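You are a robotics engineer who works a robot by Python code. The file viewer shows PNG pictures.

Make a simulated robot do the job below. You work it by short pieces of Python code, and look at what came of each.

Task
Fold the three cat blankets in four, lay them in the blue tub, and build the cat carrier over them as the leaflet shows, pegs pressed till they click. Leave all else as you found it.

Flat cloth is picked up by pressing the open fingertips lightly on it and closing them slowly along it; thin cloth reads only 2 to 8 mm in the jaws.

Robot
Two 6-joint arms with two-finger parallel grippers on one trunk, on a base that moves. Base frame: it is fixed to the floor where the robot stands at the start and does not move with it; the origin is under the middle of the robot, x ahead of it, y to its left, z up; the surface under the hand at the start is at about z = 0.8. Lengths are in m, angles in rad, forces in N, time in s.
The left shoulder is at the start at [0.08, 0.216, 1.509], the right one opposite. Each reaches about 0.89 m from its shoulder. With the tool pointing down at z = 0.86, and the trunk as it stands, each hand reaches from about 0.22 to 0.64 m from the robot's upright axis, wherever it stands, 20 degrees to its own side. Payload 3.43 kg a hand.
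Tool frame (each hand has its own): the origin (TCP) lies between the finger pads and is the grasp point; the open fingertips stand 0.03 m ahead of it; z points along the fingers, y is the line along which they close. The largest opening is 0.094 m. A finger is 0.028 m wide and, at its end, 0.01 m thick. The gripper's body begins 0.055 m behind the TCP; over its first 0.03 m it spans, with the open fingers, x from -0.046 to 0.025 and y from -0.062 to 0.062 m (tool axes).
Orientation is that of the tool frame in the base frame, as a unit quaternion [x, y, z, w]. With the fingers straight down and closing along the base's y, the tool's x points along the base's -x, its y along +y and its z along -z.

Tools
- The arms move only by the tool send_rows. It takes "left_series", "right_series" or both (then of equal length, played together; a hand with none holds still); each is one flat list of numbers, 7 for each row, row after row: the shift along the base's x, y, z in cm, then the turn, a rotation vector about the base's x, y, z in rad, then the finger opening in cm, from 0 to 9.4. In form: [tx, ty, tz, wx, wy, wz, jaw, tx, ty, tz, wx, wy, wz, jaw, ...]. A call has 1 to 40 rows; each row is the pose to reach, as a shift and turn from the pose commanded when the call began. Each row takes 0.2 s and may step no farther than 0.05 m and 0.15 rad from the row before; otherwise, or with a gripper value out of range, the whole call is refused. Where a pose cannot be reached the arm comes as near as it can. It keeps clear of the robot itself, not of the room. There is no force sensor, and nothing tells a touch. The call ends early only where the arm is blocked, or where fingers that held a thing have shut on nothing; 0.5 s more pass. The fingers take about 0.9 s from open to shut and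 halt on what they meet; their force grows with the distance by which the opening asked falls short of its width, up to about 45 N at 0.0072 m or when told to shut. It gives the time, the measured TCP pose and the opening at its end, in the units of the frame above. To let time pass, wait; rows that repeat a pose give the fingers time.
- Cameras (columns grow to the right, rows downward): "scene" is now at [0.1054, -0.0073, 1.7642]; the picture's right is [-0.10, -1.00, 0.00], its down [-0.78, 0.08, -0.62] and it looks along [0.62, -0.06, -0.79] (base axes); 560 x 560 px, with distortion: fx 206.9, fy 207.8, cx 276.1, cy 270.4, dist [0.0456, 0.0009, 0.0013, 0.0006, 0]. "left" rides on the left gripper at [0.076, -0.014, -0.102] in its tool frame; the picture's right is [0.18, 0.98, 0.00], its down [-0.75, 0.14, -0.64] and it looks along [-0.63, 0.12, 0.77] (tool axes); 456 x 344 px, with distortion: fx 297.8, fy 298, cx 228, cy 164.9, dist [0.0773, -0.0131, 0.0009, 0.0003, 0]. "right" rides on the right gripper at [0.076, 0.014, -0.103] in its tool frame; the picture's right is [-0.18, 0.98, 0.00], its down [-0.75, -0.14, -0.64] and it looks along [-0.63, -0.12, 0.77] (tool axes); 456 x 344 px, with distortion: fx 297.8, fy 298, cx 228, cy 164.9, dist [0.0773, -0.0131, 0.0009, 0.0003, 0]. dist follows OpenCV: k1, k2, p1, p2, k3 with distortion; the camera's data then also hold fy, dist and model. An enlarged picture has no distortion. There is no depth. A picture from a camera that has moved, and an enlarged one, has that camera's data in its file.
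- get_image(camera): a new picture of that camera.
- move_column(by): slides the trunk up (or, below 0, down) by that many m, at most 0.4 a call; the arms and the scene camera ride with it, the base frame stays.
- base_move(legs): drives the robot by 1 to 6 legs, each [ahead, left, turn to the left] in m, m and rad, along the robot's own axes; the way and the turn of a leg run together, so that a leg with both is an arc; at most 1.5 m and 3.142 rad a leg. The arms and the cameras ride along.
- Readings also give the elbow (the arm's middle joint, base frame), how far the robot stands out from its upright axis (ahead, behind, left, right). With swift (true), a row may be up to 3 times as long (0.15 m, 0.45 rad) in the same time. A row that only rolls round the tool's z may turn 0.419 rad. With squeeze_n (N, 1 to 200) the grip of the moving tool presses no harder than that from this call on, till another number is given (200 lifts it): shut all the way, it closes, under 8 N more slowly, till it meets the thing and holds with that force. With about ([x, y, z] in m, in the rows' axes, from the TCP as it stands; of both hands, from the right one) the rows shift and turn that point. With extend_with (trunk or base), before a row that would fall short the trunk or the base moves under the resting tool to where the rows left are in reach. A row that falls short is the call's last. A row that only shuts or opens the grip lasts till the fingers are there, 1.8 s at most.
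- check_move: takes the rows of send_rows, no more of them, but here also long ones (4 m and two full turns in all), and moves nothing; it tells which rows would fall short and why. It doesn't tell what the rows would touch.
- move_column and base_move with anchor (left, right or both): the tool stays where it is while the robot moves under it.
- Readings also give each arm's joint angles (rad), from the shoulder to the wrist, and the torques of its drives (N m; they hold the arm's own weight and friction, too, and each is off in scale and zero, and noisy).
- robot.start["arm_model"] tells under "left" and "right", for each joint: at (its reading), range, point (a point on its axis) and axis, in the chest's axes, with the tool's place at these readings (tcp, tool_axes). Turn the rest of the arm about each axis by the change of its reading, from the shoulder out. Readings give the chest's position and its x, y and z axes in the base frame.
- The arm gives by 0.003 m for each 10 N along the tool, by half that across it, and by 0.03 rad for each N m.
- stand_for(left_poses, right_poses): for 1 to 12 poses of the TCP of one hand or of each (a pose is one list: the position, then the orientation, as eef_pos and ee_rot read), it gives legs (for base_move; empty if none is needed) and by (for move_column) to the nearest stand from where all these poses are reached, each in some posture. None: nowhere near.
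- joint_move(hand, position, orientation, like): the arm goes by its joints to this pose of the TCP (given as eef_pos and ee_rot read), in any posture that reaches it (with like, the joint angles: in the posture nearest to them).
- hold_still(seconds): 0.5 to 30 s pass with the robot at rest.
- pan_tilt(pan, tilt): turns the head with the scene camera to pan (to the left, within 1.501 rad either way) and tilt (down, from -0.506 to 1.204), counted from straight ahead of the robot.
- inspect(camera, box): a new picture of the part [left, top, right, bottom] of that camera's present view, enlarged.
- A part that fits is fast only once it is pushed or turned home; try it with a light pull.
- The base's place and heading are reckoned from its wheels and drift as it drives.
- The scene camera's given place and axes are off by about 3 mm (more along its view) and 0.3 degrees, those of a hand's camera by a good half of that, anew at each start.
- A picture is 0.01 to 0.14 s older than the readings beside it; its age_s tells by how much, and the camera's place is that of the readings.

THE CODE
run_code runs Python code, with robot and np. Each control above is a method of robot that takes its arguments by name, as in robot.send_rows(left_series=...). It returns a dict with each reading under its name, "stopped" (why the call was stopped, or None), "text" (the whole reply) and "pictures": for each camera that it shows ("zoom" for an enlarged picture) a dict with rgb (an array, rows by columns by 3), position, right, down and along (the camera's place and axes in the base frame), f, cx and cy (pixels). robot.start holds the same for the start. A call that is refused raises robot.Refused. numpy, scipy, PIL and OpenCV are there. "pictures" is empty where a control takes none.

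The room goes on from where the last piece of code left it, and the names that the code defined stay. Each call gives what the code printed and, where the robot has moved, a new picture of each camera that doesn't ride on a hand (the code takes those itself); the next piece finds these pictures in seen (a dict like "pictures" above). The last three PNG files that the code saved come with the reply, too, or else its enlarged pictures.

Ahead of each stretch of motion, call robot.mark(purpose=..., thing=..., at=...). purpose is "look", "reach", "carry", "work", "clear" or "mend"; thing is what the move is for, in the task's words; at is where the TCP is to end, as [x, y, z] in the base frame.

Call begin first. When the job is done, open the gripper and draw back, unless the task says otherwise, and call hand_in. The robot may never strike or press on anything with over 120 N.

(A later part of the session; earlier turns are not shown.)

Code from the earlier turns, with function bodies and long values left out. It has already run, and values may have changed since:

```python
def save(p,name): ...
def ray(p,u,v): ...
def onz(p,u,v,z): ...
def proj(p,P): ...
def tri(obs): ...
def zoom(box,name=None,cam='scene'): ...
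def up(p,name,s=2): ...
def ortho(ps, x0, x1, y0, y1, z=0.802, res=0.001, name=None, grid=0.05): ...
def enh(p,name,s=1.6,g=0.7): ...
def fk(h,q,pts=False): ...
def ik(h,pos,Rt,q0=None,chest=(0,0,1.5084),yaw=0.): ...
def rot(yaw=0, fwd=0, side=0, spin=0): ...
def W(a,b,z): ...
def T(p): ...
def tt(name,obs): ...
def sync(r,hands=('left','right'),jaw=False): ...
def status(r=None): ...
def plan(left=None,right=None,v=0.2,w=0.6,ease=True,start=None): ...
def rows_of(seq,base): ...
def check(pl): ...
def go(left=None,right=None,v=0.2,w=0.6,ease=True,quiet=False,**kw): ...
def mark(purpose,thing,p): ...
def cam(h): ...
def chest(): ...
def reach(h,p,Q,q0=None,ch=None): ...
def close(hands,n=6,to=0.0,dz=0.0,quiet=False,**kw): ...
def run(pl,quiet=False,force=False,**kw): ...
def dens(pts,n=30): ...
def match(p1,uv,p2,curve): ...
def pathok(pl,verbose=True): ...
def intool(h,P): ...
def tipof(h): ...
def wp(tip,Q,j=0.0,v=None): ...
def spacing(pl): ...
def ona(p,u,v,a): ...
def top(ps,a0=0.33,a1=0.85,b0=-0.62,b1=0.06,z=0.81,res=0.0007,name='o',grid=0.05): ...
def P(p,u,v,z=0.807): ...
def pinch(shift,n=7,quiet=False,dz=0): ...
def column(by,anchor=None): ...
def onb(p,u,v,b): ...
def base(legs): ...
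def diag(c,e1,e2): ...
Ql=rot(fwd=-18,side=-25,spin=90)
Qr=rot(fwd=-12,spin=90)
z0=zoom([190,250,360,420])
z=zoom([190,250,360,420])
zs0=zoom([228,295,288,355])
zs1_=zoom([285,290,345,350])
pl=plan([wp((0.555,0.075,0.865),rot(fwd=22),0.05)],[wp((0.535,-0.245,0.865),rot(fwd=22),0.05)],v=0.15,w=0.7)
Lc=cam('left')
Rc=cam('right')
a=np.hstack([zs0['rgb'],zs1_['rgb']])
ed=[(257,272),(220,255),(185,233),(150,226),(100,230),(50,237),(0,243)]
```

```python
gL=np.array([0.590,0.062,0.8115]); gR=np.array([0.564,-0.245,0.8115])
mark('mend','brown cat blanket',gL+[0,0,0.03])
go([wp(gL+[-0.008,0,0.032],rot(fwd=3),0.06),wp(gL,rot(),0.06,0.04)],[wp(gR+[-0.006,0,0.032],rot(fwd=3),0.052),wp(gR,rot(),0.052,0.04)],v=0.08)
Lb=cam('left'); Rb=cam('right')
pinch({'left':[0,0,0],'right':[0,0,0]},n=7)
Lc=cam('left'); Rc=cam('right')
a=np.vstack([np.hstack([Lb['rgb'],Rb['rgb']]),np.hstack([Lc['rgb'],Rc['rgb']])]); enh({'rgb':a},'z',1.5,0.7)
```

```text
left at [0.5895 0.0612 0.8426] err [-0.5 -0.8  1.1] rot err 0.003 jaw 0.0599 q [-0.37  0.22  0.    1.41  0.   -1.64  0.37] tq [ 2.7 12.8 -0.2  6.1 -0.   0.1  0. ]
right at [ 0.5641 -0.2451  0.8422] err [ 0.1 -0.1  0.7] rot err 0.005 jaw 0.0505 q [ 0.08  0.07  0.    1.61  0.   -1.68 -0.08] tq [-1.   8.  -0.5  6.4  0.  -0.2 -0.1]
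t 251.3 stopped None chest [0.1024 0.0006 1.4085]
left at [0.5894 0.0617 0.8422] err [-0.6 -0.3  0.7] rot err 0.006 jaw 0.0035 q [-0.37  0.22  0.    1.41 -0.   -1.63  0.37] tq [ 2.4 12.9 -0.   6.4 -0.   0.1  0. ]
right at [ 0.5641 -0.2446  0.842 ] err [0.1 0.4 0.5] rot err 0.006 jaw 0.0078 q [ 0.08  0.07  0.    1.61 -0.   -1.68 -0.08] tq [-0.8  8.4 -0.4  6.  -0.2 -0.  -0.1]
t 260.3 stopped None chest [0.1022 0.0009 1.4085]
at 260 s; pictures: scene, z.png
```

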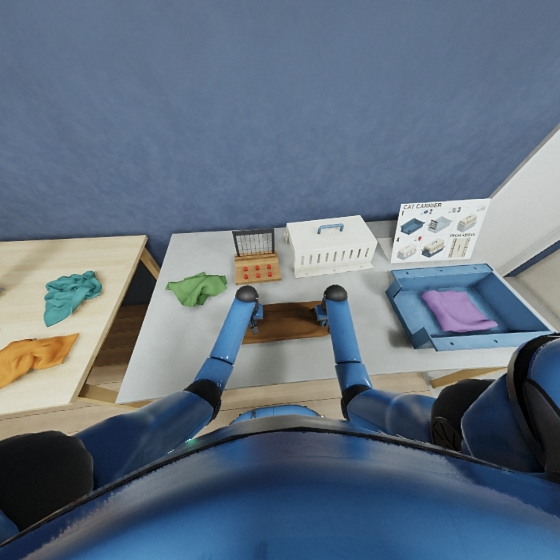

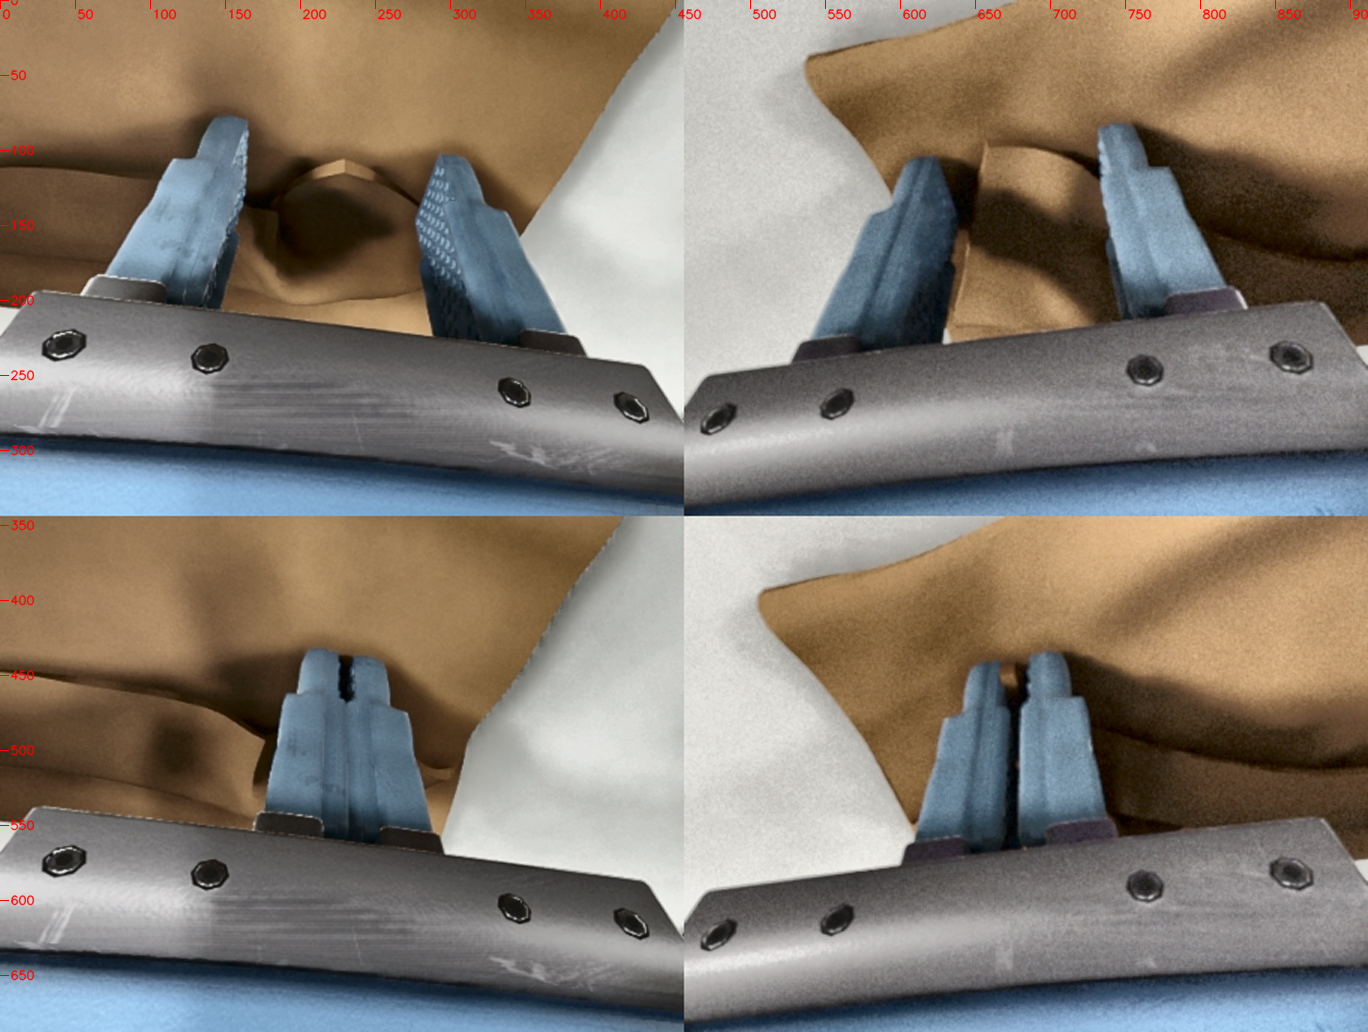

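```python
mark('mend','brown cat blanket',(0.63,0.11,0.86))
go([wp((0.593,0.068,0.85),rot()),wp((0.595,0.092,0.905),rot(spin=20,fwd=8))],[wp((0.572,-0.25,0.85),rot()),wp((0.59,-0.27,0.905),rot(spin=-20,fwd=8))],v=0.08)
Lc=cam('left'); Rc=cam('right')
a=np.hstack([Lc['rgb'],Rc['rgb']]); enh({'rgb':a},'h',1.5,0.7)
z=zoom([205,260,365,420]); enh(z,'z',1.8,0.7)
top(z,0.43,0.75,-0.36,0.2,z=0.81);
```

```text
left at [0.5912 0.0907 0.9351] err [ 0.3 -1.3  0.4] rot err 0.008 jaw 0.0035 q [-0.32  0.16  0.    1.79 -0.04 -1.82  0.65] tq [ 3.4 12.   0.   6.2 -0.5  0.2  0.2]
right at [ 0.5864 -0.2695  0.9344] err [ 0.6  0.5 -0.3] rot err 0.002 jaw 0.0078 q [ 0.15  0.09  0.    1.87  0.02 -1.82  0.21] tq [-0.8 10.  -0.6  7.2 -0.4  0.3 -0. ]
t 262.5 stopped None chest [0.1029 0.0006 1.4085]
at 263 s; pictures: scene, h.png, z.png, o.png
```

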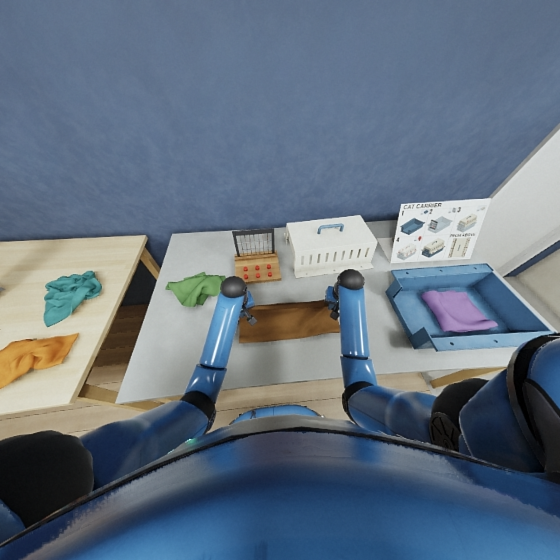

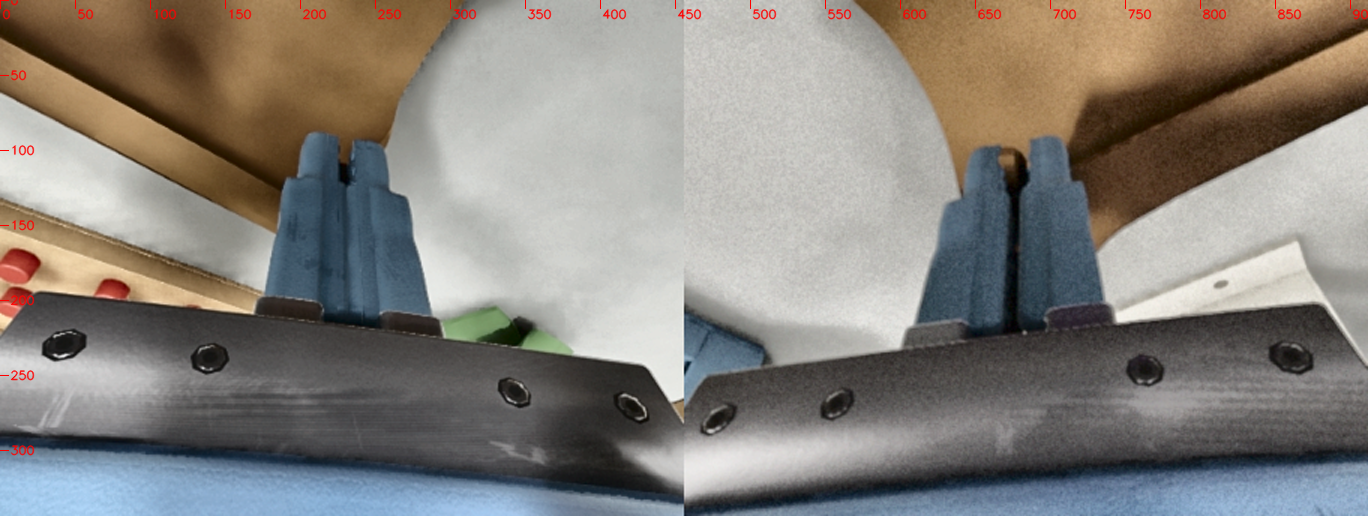

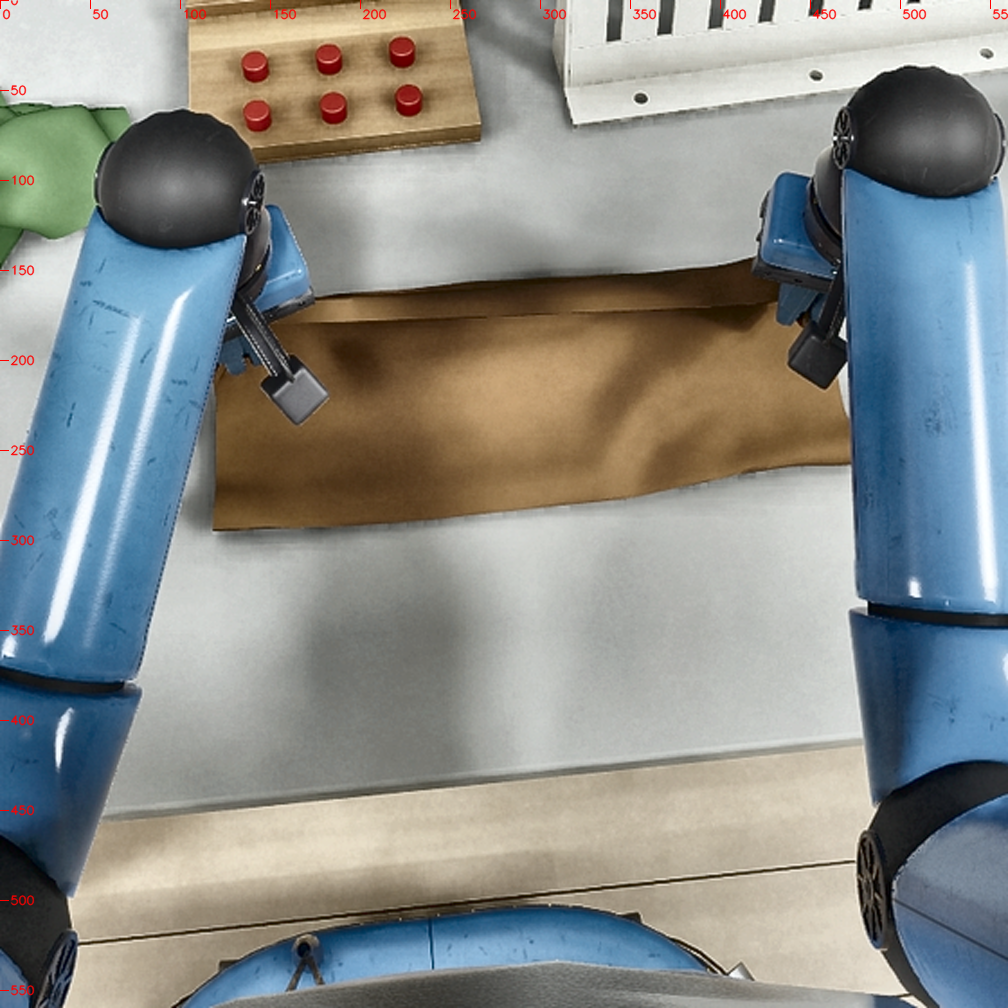

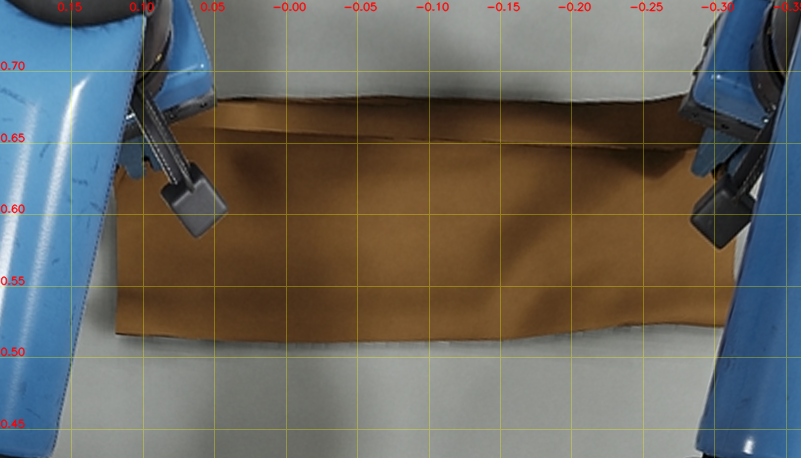

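```python
pl=plan([wp((0.582,0.085,0.885),rot(spin=-20,fwd=-6))],[wp((0.568,-0.275,0.878),rot(spin=20,fwd=-6))],v=0.06); pathok(pl)
run(pl)
Lc=cam('left'); Rc=cam('right')
a=np.hstack([Lc['rgb'],Rc['rgb']]); enh({'rgb':a},'h',1.5,0.7)
z=zoom([205,260,365,420]); enh(z,'z',1.8,0.7)
top(z,0.43,0.75,-0.36,0.2,z=0.81);
```

```text
left 9 worst 0.0000 end [-0.3   0.26  0.    1.59  0.03 -1.95 -0.04] min [-0.32  0.15  0.    1.59 -0.04 -1.95 -0.04] max [-0.3   0.26  0.    1.79  0.03 -1.82  0.63]
right 9 worst 0.0000 end [ 0.15  0.17  0.    1.68 -0.02 -1.96 -0.5 ] min [ 0.15  0.1   0.    1.68 -0.02 -1.96 -0.5 ] max [ 0.16  0.17  0.    1.86  0.03 -1.83  0.19]
left at [0.5851 0.0837 0.9151] err [-0.1 -1.3  0.3] rot err 0.003 jaw 0.0035 q [-0.3   0.26  0.    1.59  0.04 -1.95 -0.03] tq [ 2.2 13.1 -0.1  6.8 -0.1  0.1 -0. ]
right at [ 0.5713 -0.2748  0.9079] err [0.1 0.2 0.1] rot err 0.006 jaw 0.0076 q [ 0.15  0.17  0.    1.69 -0.01 -1.96 -0.5 ] tq [-1.1 10.3 -0.   6.9 -0.1 -0.2 -0.1]
t 264.9 stopped None chest [0.1029 0.0005 1.4085]
at 265 s; pictures: scene, h.png, z.png, o.png
```

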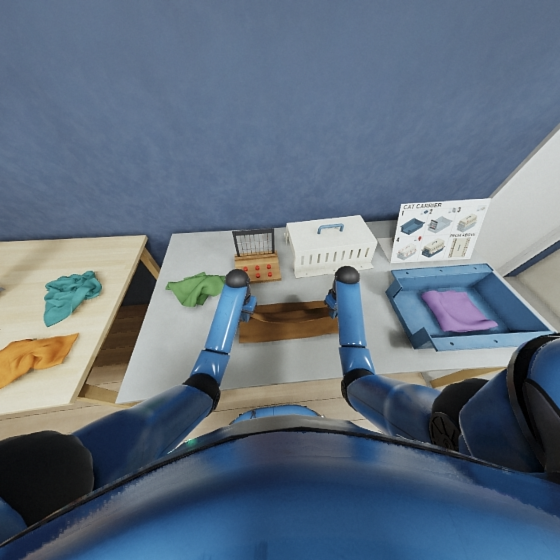

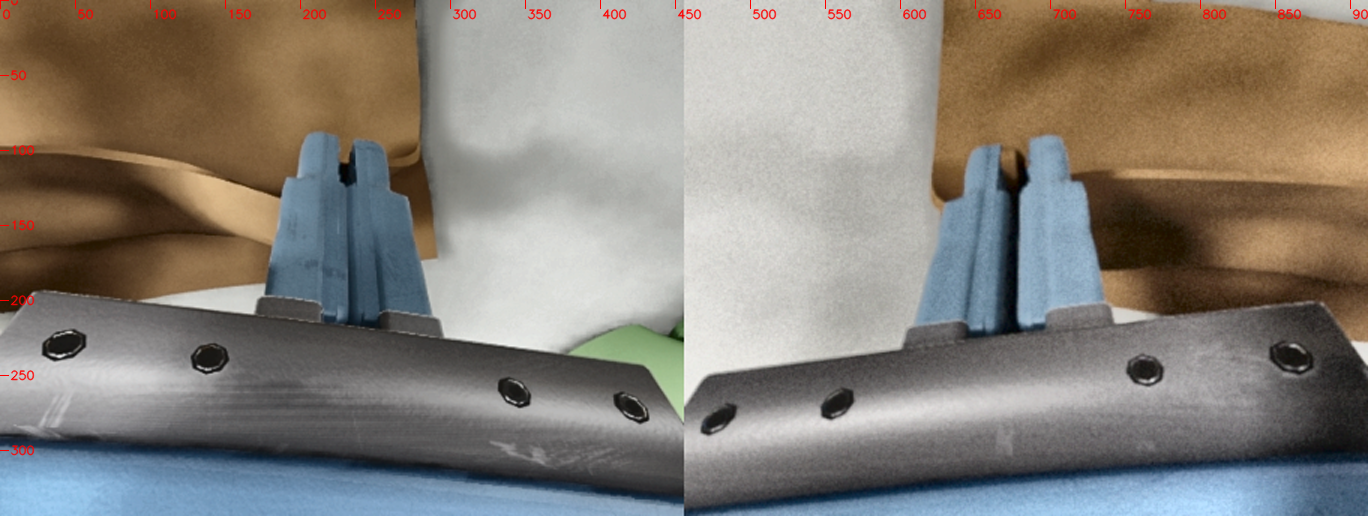

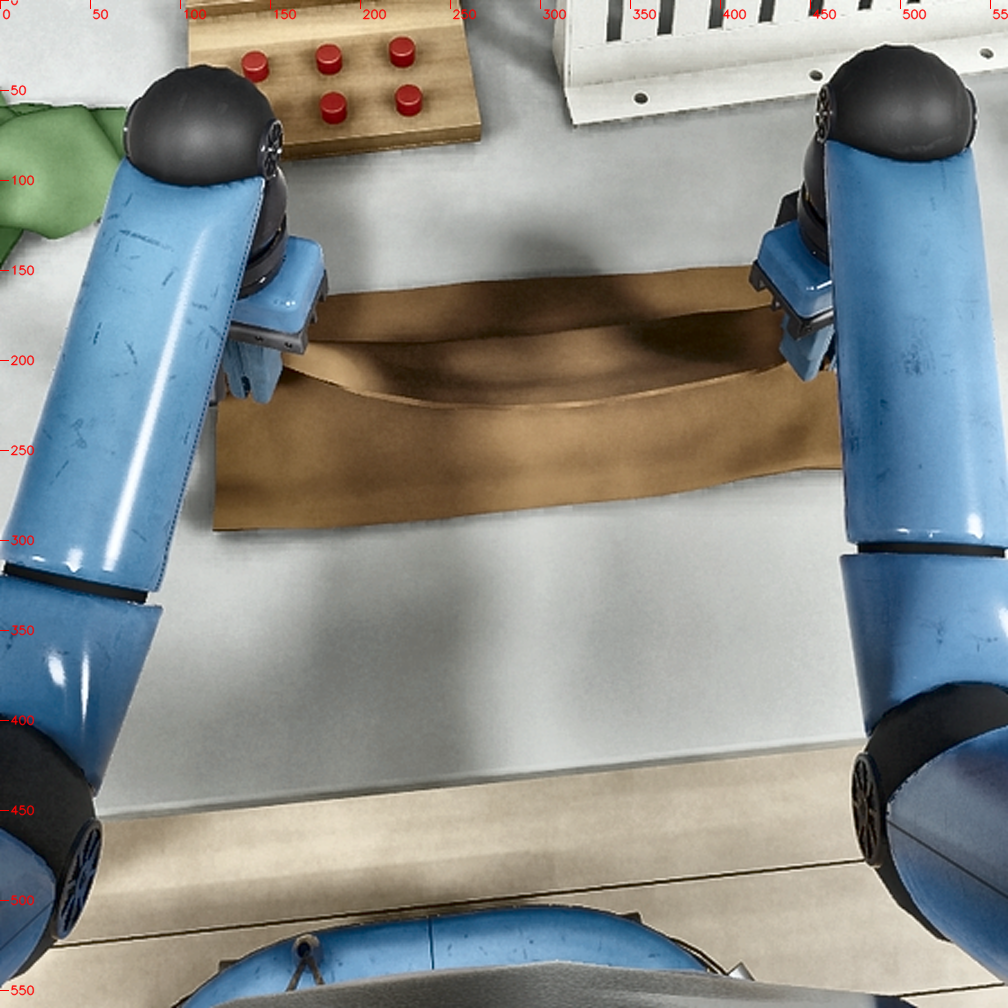

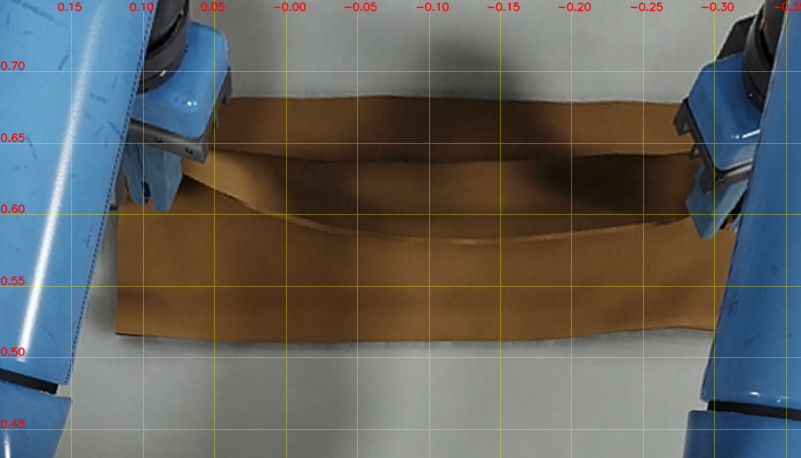

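```python
pl=plan([wp((0.605,0.09,0.89),rot(spin=-10,fwd=-6)),wp((0.630,0.094,0.852),rot(spin=0,fwd=-15))],[wp((0.598,-0.278,0.888),rot(spin=10,fwd=-6)),wp((0.626,-0.278,0.852),rot(spin=0,fwd=-15))],v=0.06); pathok(pl)
run(pl)
Lc=cam('left'); Rc=cam('right')
a=np.hstack([Lc['rgb'],Rc['rgb']]); enh({'rgb':a},'h',1.5,0.7)
z=zoom([205,260,365,420]); enh(z,'z',1.8,0.7)
top(z,0.43,0.75,-0.36,0.2,z=0.81);
```

```text
left 9 worst 0.0000 end [-0.24  0.5   0.    1.1   0.06 -1.85  0.25] min [-0.3   0.27  0.    1.1   0.03 -1.95 -0.03] max [-0.24  0.5   0.    1.58  0.06 -1.85  0.25]
right 9 worst 0.0000 end [ 0.13  0.44  0.    1.19 -0.03 -1.89 -0.13] min [ 0.13  0.18  0.    1.19 -0.03 -1.97 -0.48] max [ 0.15  0.44  0.    1.68 -0.02 -1.89 -0.13]
left at [0.6374 0.0932 0.8813] err [-0.3 -0.8  0.3] rot err 0.005 jaw 0.0035 q [-0.24  0.49  0.    1.11  0.06 -1.85  0.24] tq [ 3.4 17.6  0.   6.1 -0.3 -0.2  0.1]
right at [ 0.6336 -0.2776  0.8811] err [-0.1  0.4  0.1] rot err 0.007 jaw 0.0076 q [ 0.13  0.44  0.    1.19 -0.03 -1.89 -0.14] tq [-0.1 14.3 -0.7  7.2 -0.3 -0.3 -0. ]
t 267.4 stopped None chest [0.1024 0.0006 1.4085]
at 267 s; pictures: scene, h.png, z.png, o.png
```

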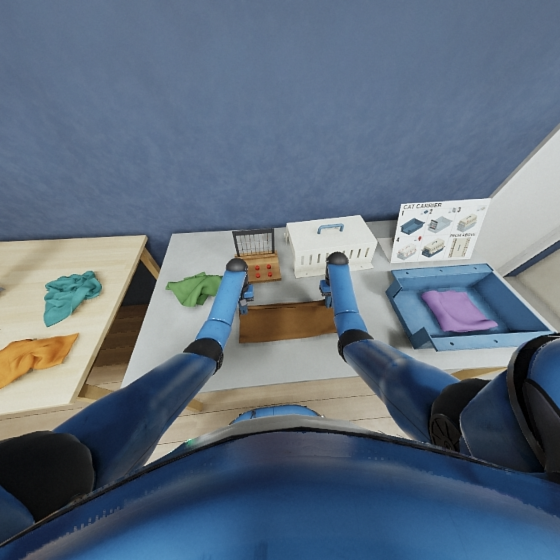

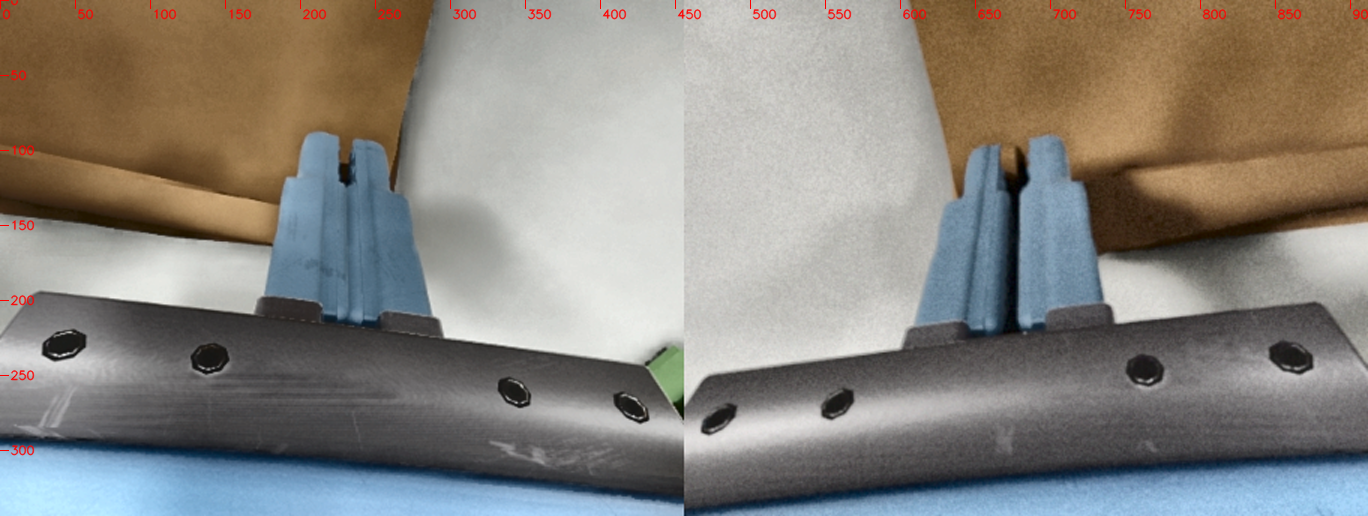

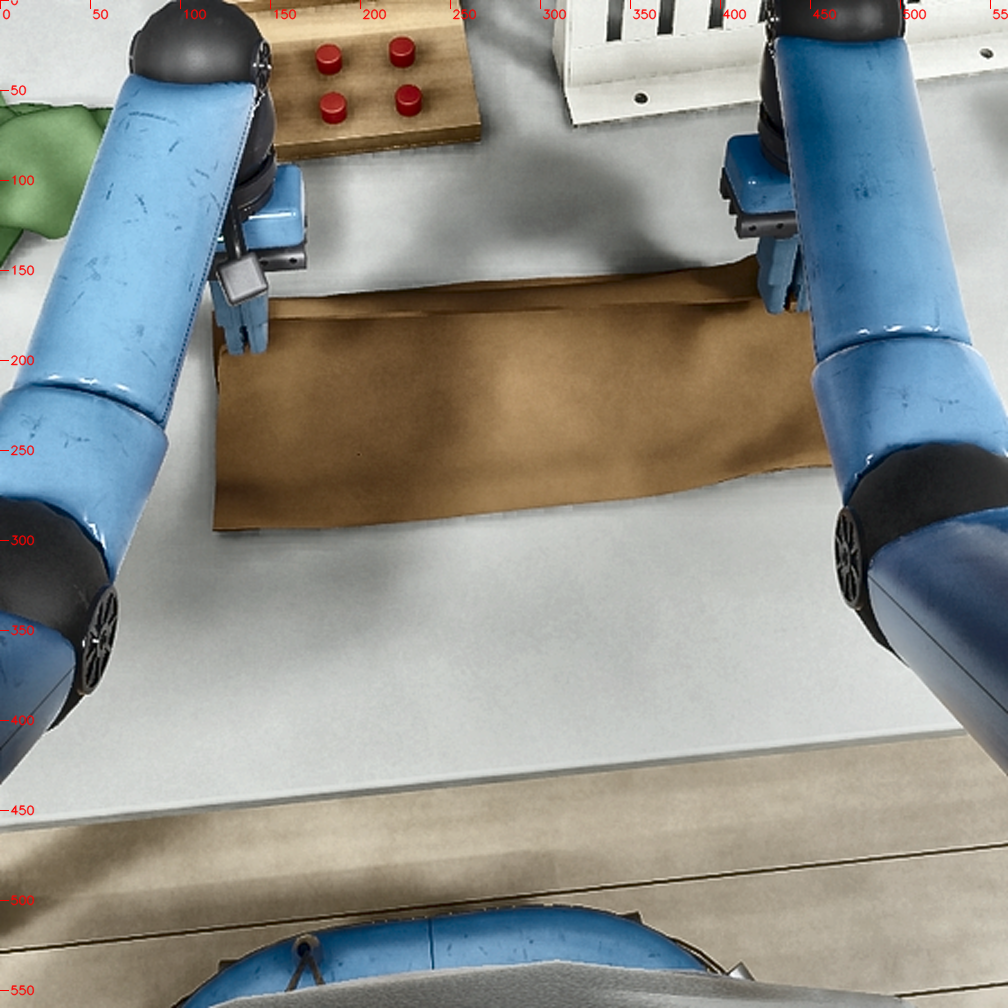

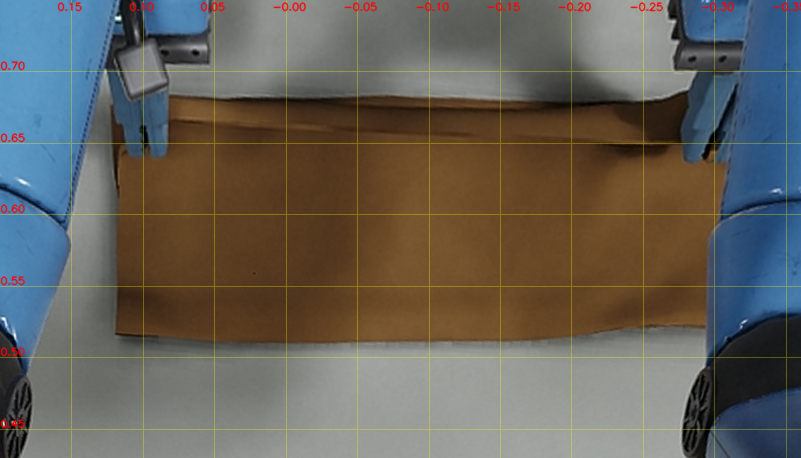

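```python
mark('clear','brown cat blanket',(0.60,0.16,0.92))
pl=plan([wp((0.634,0.096,0.852),rot(fwd=-15),0.045),wp((0.66,0.11,0.875),rot(fwd=-6),0.06,0.09),wp((0.62,0.17,0.90),rot(fwd=5),0.06)],[wp((0.63,-0.28,0.852),rot(fwd=-15),0.045),wp((0.66,-0.295,0.875),rot(fwd=-6),0.06,0.09),wp((0.62,-0.37,0.91),rot(fwd=6),0.06)],v=0.13); pathok(pl)
run(pl)
z=zoom([205,260,365,420]); enh(z,'z',1.8,0.7)
top(z,0.43,0.75,-0.36,0.2,z=0.81);
```

```text
left 11 worst 0.0000 end [-0.11  0.2   0.    1.71 -0.01 -1.83  0.11] min [-0.24  0.2   0.    1.09 -0.01 -1.85  0.11] max [-0.11  0.5   0.    1.71  0.06 -1.81  0.25]
right 11 worst 0.0000 end [ 0.36  0.26  0.    1.66  0.04 -1.83 -0.35] min [ 0.13  0.26  0.    1.17 -0.03 -1.89 -0.35] max [ 0.36  0.45  0.    1.66  0.04 -1.82 -0.13]
left at [0.6176 0.1693 0.9305] err [ 0.2 -0.7  0.6] rot err 0.003 jaw 0.0602 q [-0.11  0.2   0.    1.72 -0.01 -1.83  0.11] tq [ 2.3 13.1 -0.1  6.2 -0.2  0.1  0. ]
right at [ 0.6168 -0.3694  0.9396] err [-0.   0.6 -0.2] rot err 0.005 jaw 0.0599 q [ 0.36  0.26  0.    1.67  0.04 -1.83 -0.35] tq [-1.4 12.8 -0.5  6.8 -0.   0.1  0. ]
t 275.3 stopped None chest [0.103  0.0007 1.4085]
at 275 s; pictures: scene, z.png, o.png
```

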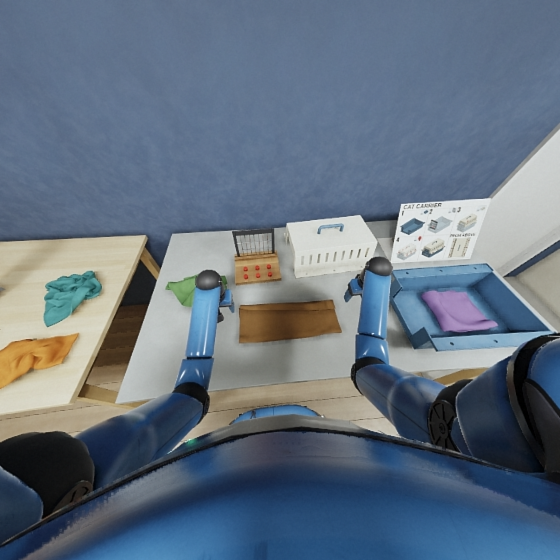

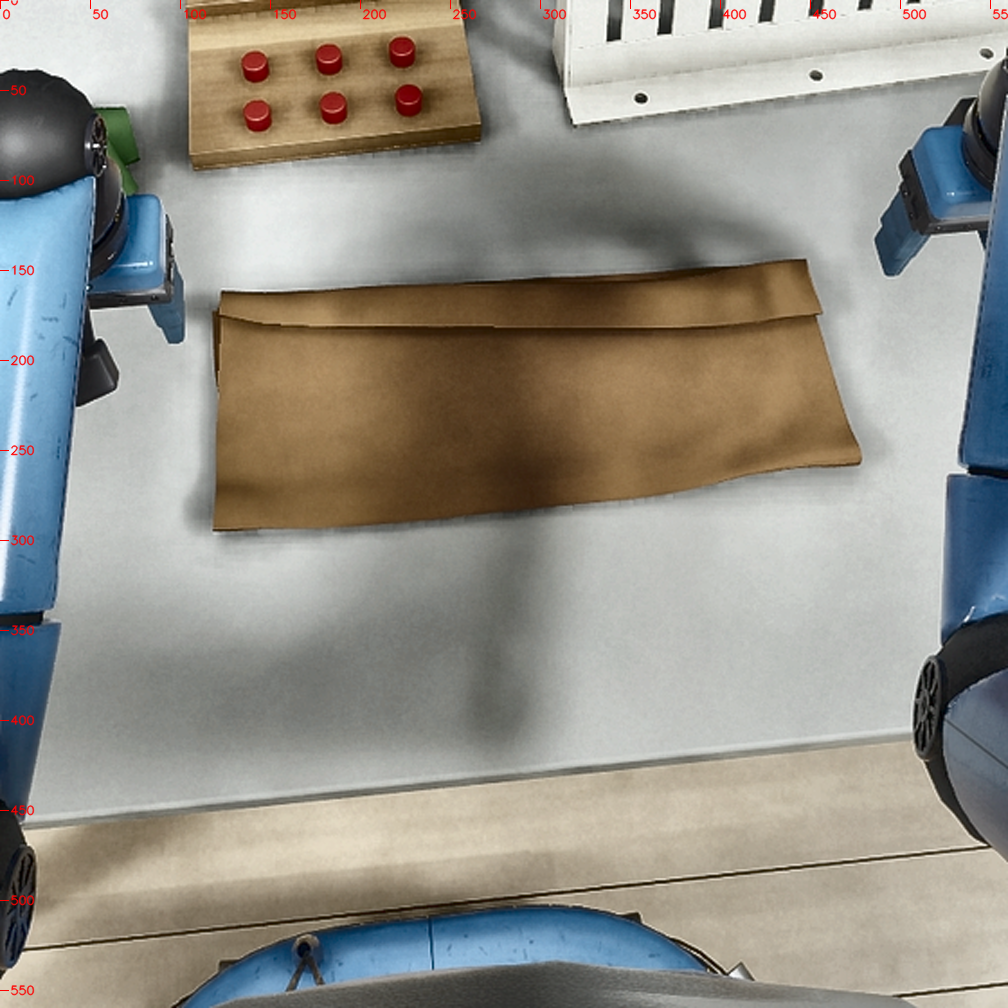

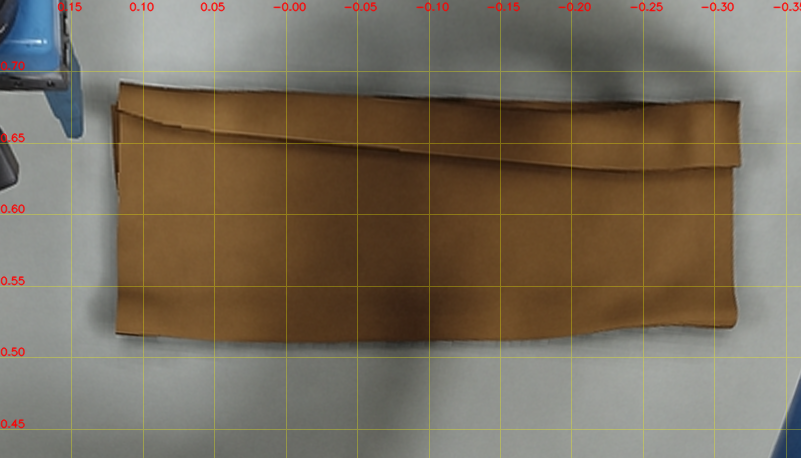

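```python
zs0=zoom([228,285,288,345]); zs1_=zoom([285,285,345,345])
mark('mend','brown cat blanket',(0.72,-0.265,0.85))
pl=plan([wp((0.605,0.02,0.875),rot(fwd=3),0.075),wp((0.605,-0.06,0.84),rot(),0.08)],[wp((0.595,-0.30,0.875),rot(fwd=3),0.075),wp((0.595,-0.26,0.84),rot(),0.08)],v=0.15); pathok(pl)
run(pl)
Lc=cam('left'); Rc=cam('right')
a=np.hstack([Lc['rgb'],Rc['rgb']]); enh({'rgb':a},'h',1.6,0.7)
a=np.hstack([zs0['rgb'],zs1_['rgb']]); enh({'rgb':a},'z',1.4,0.7)
```

```text
left 11 worst 0.0000 end [-0.58  0.43  0.    1.19  0.   -1.62  0.58] min [-0.58  0.2   0.    1.19 -0.02 -1.83  0.12] max [-0.13  0.43  0.    1.72  0.   -1.62  0.58]
right 11 worst 0.0000 end [ 0.11  0.16  0.    1.58  0.   -1.74 -0.11] min [ 0.11  0.16  0.    1.58  0.   -1.83 -0.34] max [ 0.36  0.26  0.    1.71  0.04 -1.74 -0.11]
left at [ 0.6052 -0.0607  0.8706] err [ 0.2 -0.7  0.6] rot err 0.001 jaw 0.0802 q [-0.58  0.44  0.    1.19  0.   -1.62  0.58] tq [ 3.1 16.4 -0.1  6.8 -0.   0.1  0. ]
right at [ 0.5955 -0.2599  0.8702] err [0.5 0.1 0.2] rot err 0.001 jaw 0.0799 q [ 0.11  0.16  0.    1.58  0.   -1.74 -0.11] tq [-0.5 11.1 -0.6  7.5  0.1 -0.1 -0.1]
t 278.0 stopped None chest [0.1027 0.0005 1.4085]
at 278 s; pictures: scene, h.png, z.png
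```

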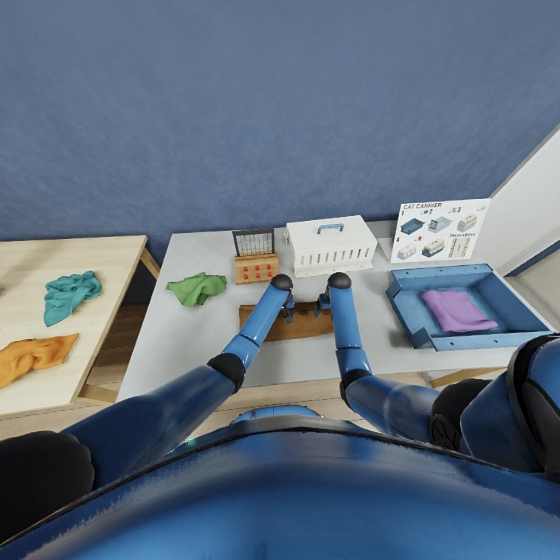

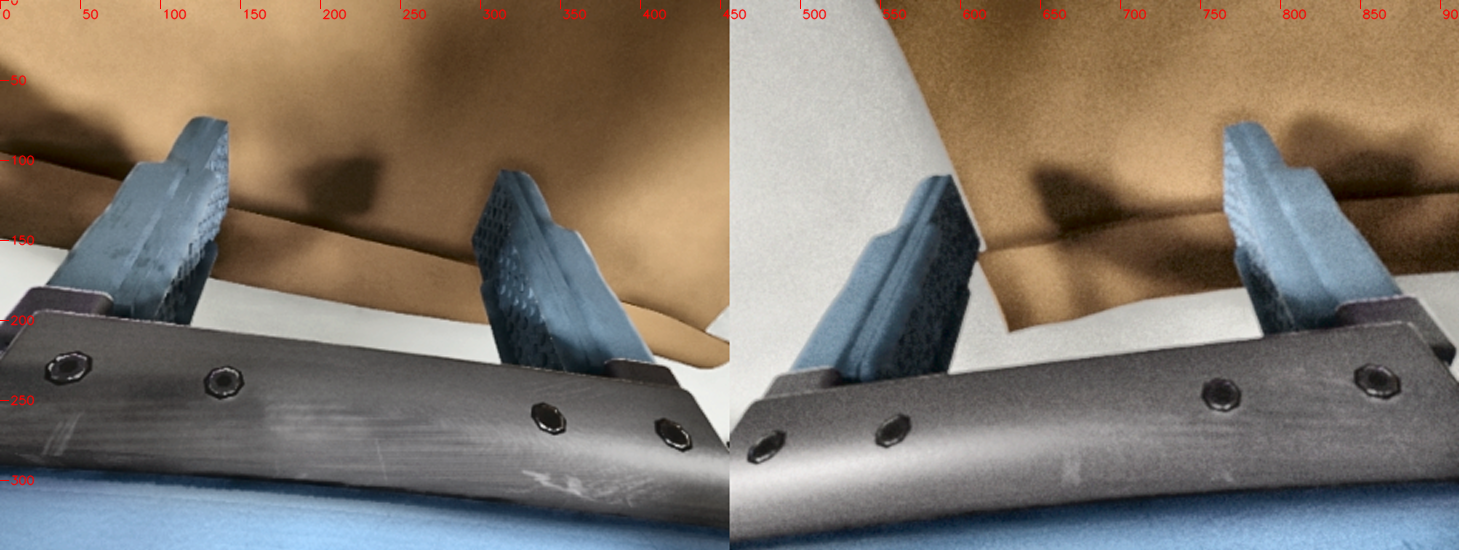

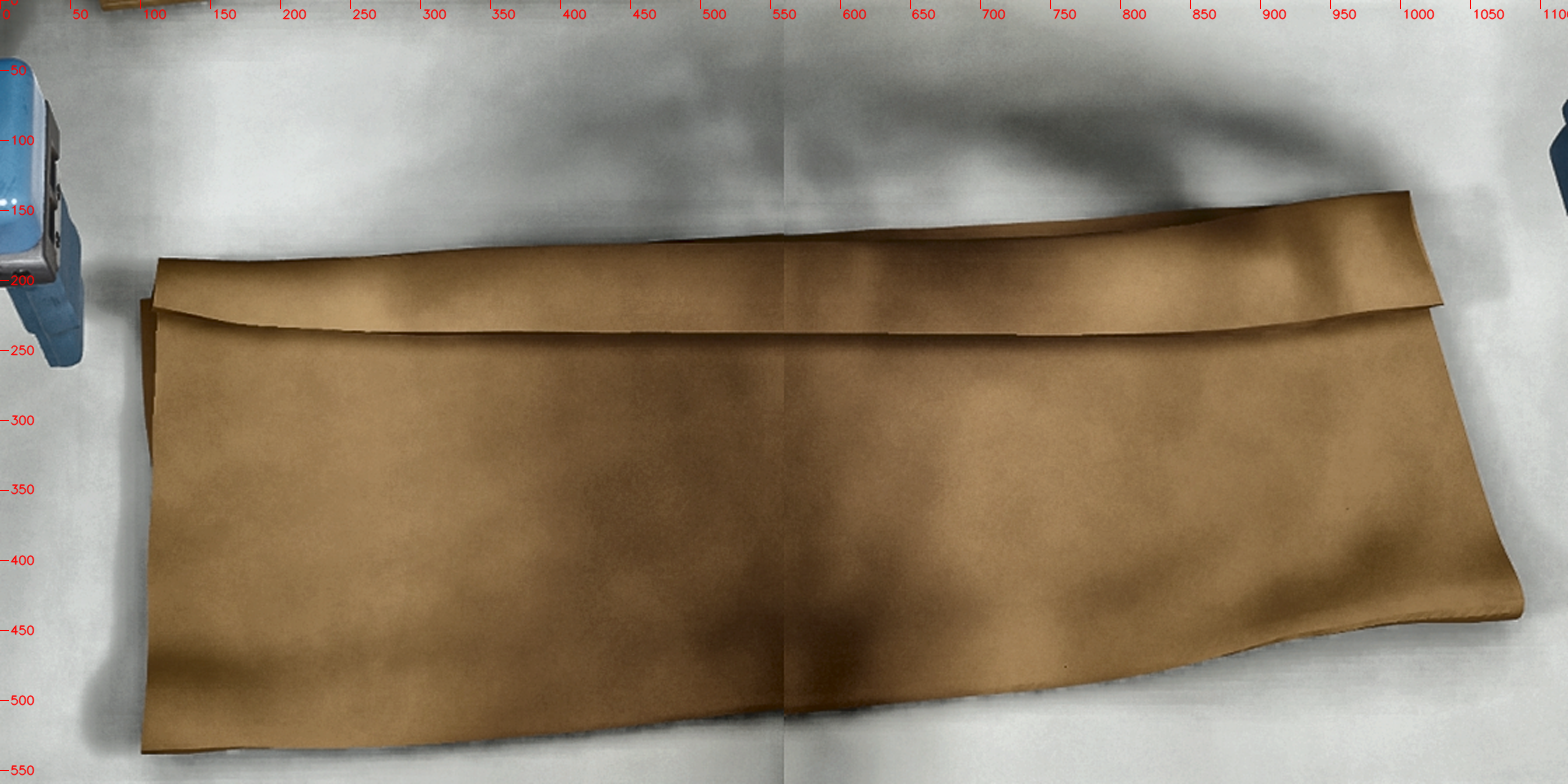

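```python
tt('hem corner R',[(zs1_,470,217),(Rc,156,158)]); tt('U R',[(zs1_,446,136),(Rc,175,207)])
tt('hem corner L',[(zs0,110,218),(Lc,456,215)])
mark('mend','brown cat blanket',(0.72,-0.26,0.85))
pl=plan([wp((0.61,-0.06,0.8145),rot(),0.08,0.04),wp((0.68,-0.06,0.8145),rot(),0.08,0.05),wp((0.715,-0.06,0.817),rot(fwd=6),0.08,0.05),wp((0.73,-0.05,0.86),rot(fwd=10),0.08,0.1)],
        [wp((0.60,-0.26,0.8145),rot(),0.08),wp((0.675,-0.26,0.8145),rot(),0.08),wp((0.715,-0.26,0.817),rot(fwd=6),0.08),wp((0.73,-0.265,0.86),rot(fwd=10),0.08)],v=0.05); pathok(pl)
run(pl)
Lc=cam('left'); Rc=cam('right')
a=np.hstack([Lc['rgb'],Rc['rgb']]); enh({'rgb':a},'h',1.6,0.7)
z=zoom([205,260,365,420]); top(z,0.43,0.78,-0.36,0.2,z=0.81);
```

```text
hem corner R T [ 0.6241 -0.311   0.829 ] [0.0003, 0.0003]
U R T [ 0.6682 -0.3116  0.8298] [0.0004, 0.0004]
hem corner L T [0.6643 0.1147 0.8274] [0.0, 0.0]
left 19 worst 0.0000 end [-0.49  0.69  0.    0.8  -0.08 -1.34  0.5 ] min [-0.58  0.44  0.    0.43 -0.08 -1.61  0.5 ] max [-0.49  0.81  0.    1.18  0.   -1.15  0.58]
right 19 worst 0.0000 end [ 0.1   0.44  0.    1.22  0.02 -1.49 -0.1 ] min [ 0.09  0.16  0.    1.08  0.   -1.74 -0.11] max [ 0.11  0.46  0.    1.57  0.02 -1.42 -0.09]
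left at [ 0.7248 -0.0508  0.8899] err [ 0.  -0.8  0.4] rot err 0.005 jaw 0.0802 q [-0.49  0.69  0.    0.8  -0.08 -1.34  0.5 ] tq [ 2.5 21.2  0.1  6.4 -0.1  0.3  0.1]
right at [ 0.7248 -0.265   0.8892] err [-0.   0.  -0.3] rot err 0.003 jaw 0.0799 q [ 0.1   0.44  0.    1.23  0.02 -1.49 -0.1 ] tq [-1.2 15.9 -0.6  7.2  0.   0.1 -0. ]
t 282.5 stopped None chest [0.1026 0.0005 1.4085]
at 283 s; pictures: scene, h.png, o.png
```

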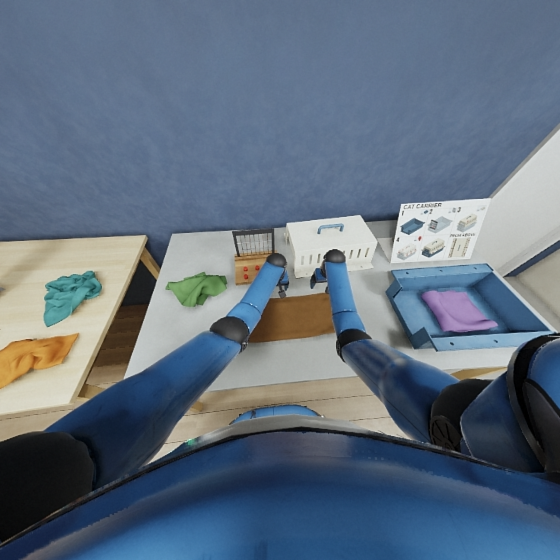

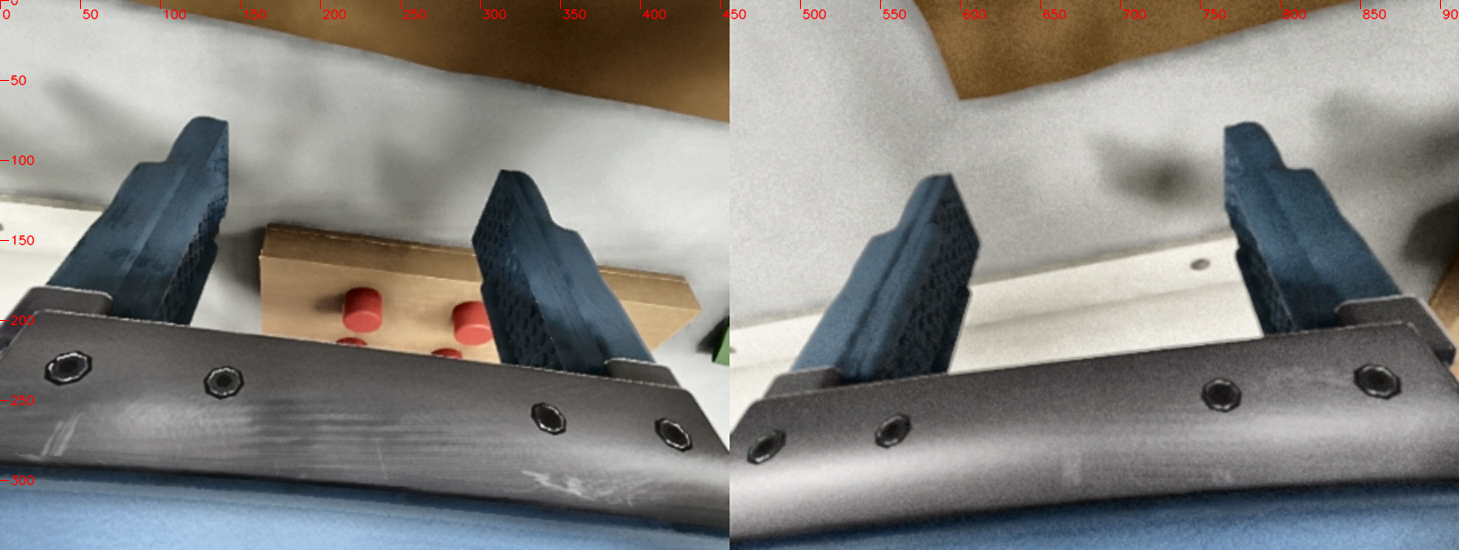

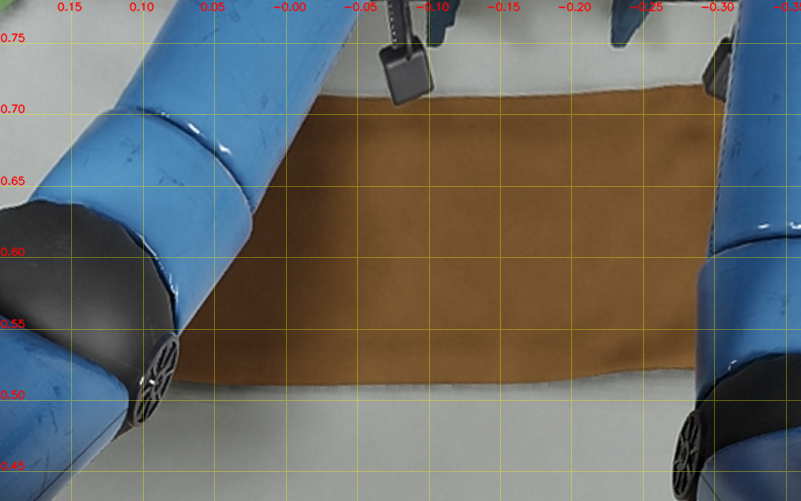

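```python
print(P(Rc,144,62,0.805))
go([wp((0.705,0.085,0.85),rot(),0.042)],[wp((0.712,-0.283,0.85),rot(),0.042)],v=0.15)
Lc=cam('left'); Rc=cam('right')
a=np.hstack([Lc['rgb'],Rc['rgb']]); enh({'rgb':a},'h',1.6,0.7)
z=zoom([205,260,365,420]); top(z,0.43,0.78,-0.36,0.2,z=0.807);
```

```text
[ 0.7244 -0.3159  0.805 ]
left at [0.7052 0.0841 0.8803] err [ 0.2 -0.9  0.3] rot err 0.005 jaw 0.0410 q [-0.25  0.56  0.    1.02  0.   -1.58  0.25] tq [ 2.5 19.1  0.   6.7 -0.1  0.1  0.1]
right at [ 0.7126 -0.2829  0.8803] err [0.6 0.1 0.3] rot err 0.003 jaw 0.0437 q [ 0.13  0.53  0.    1.06  0.   -1.6  -0.13] tq [-1.3 16.  -0.6  7.2  0.  -0.1 -0.1]
t 284.6 stopped None chest [0.1029 0.0006 1.4085]
at 285 s; pictures: scene, h.png, o.png
```

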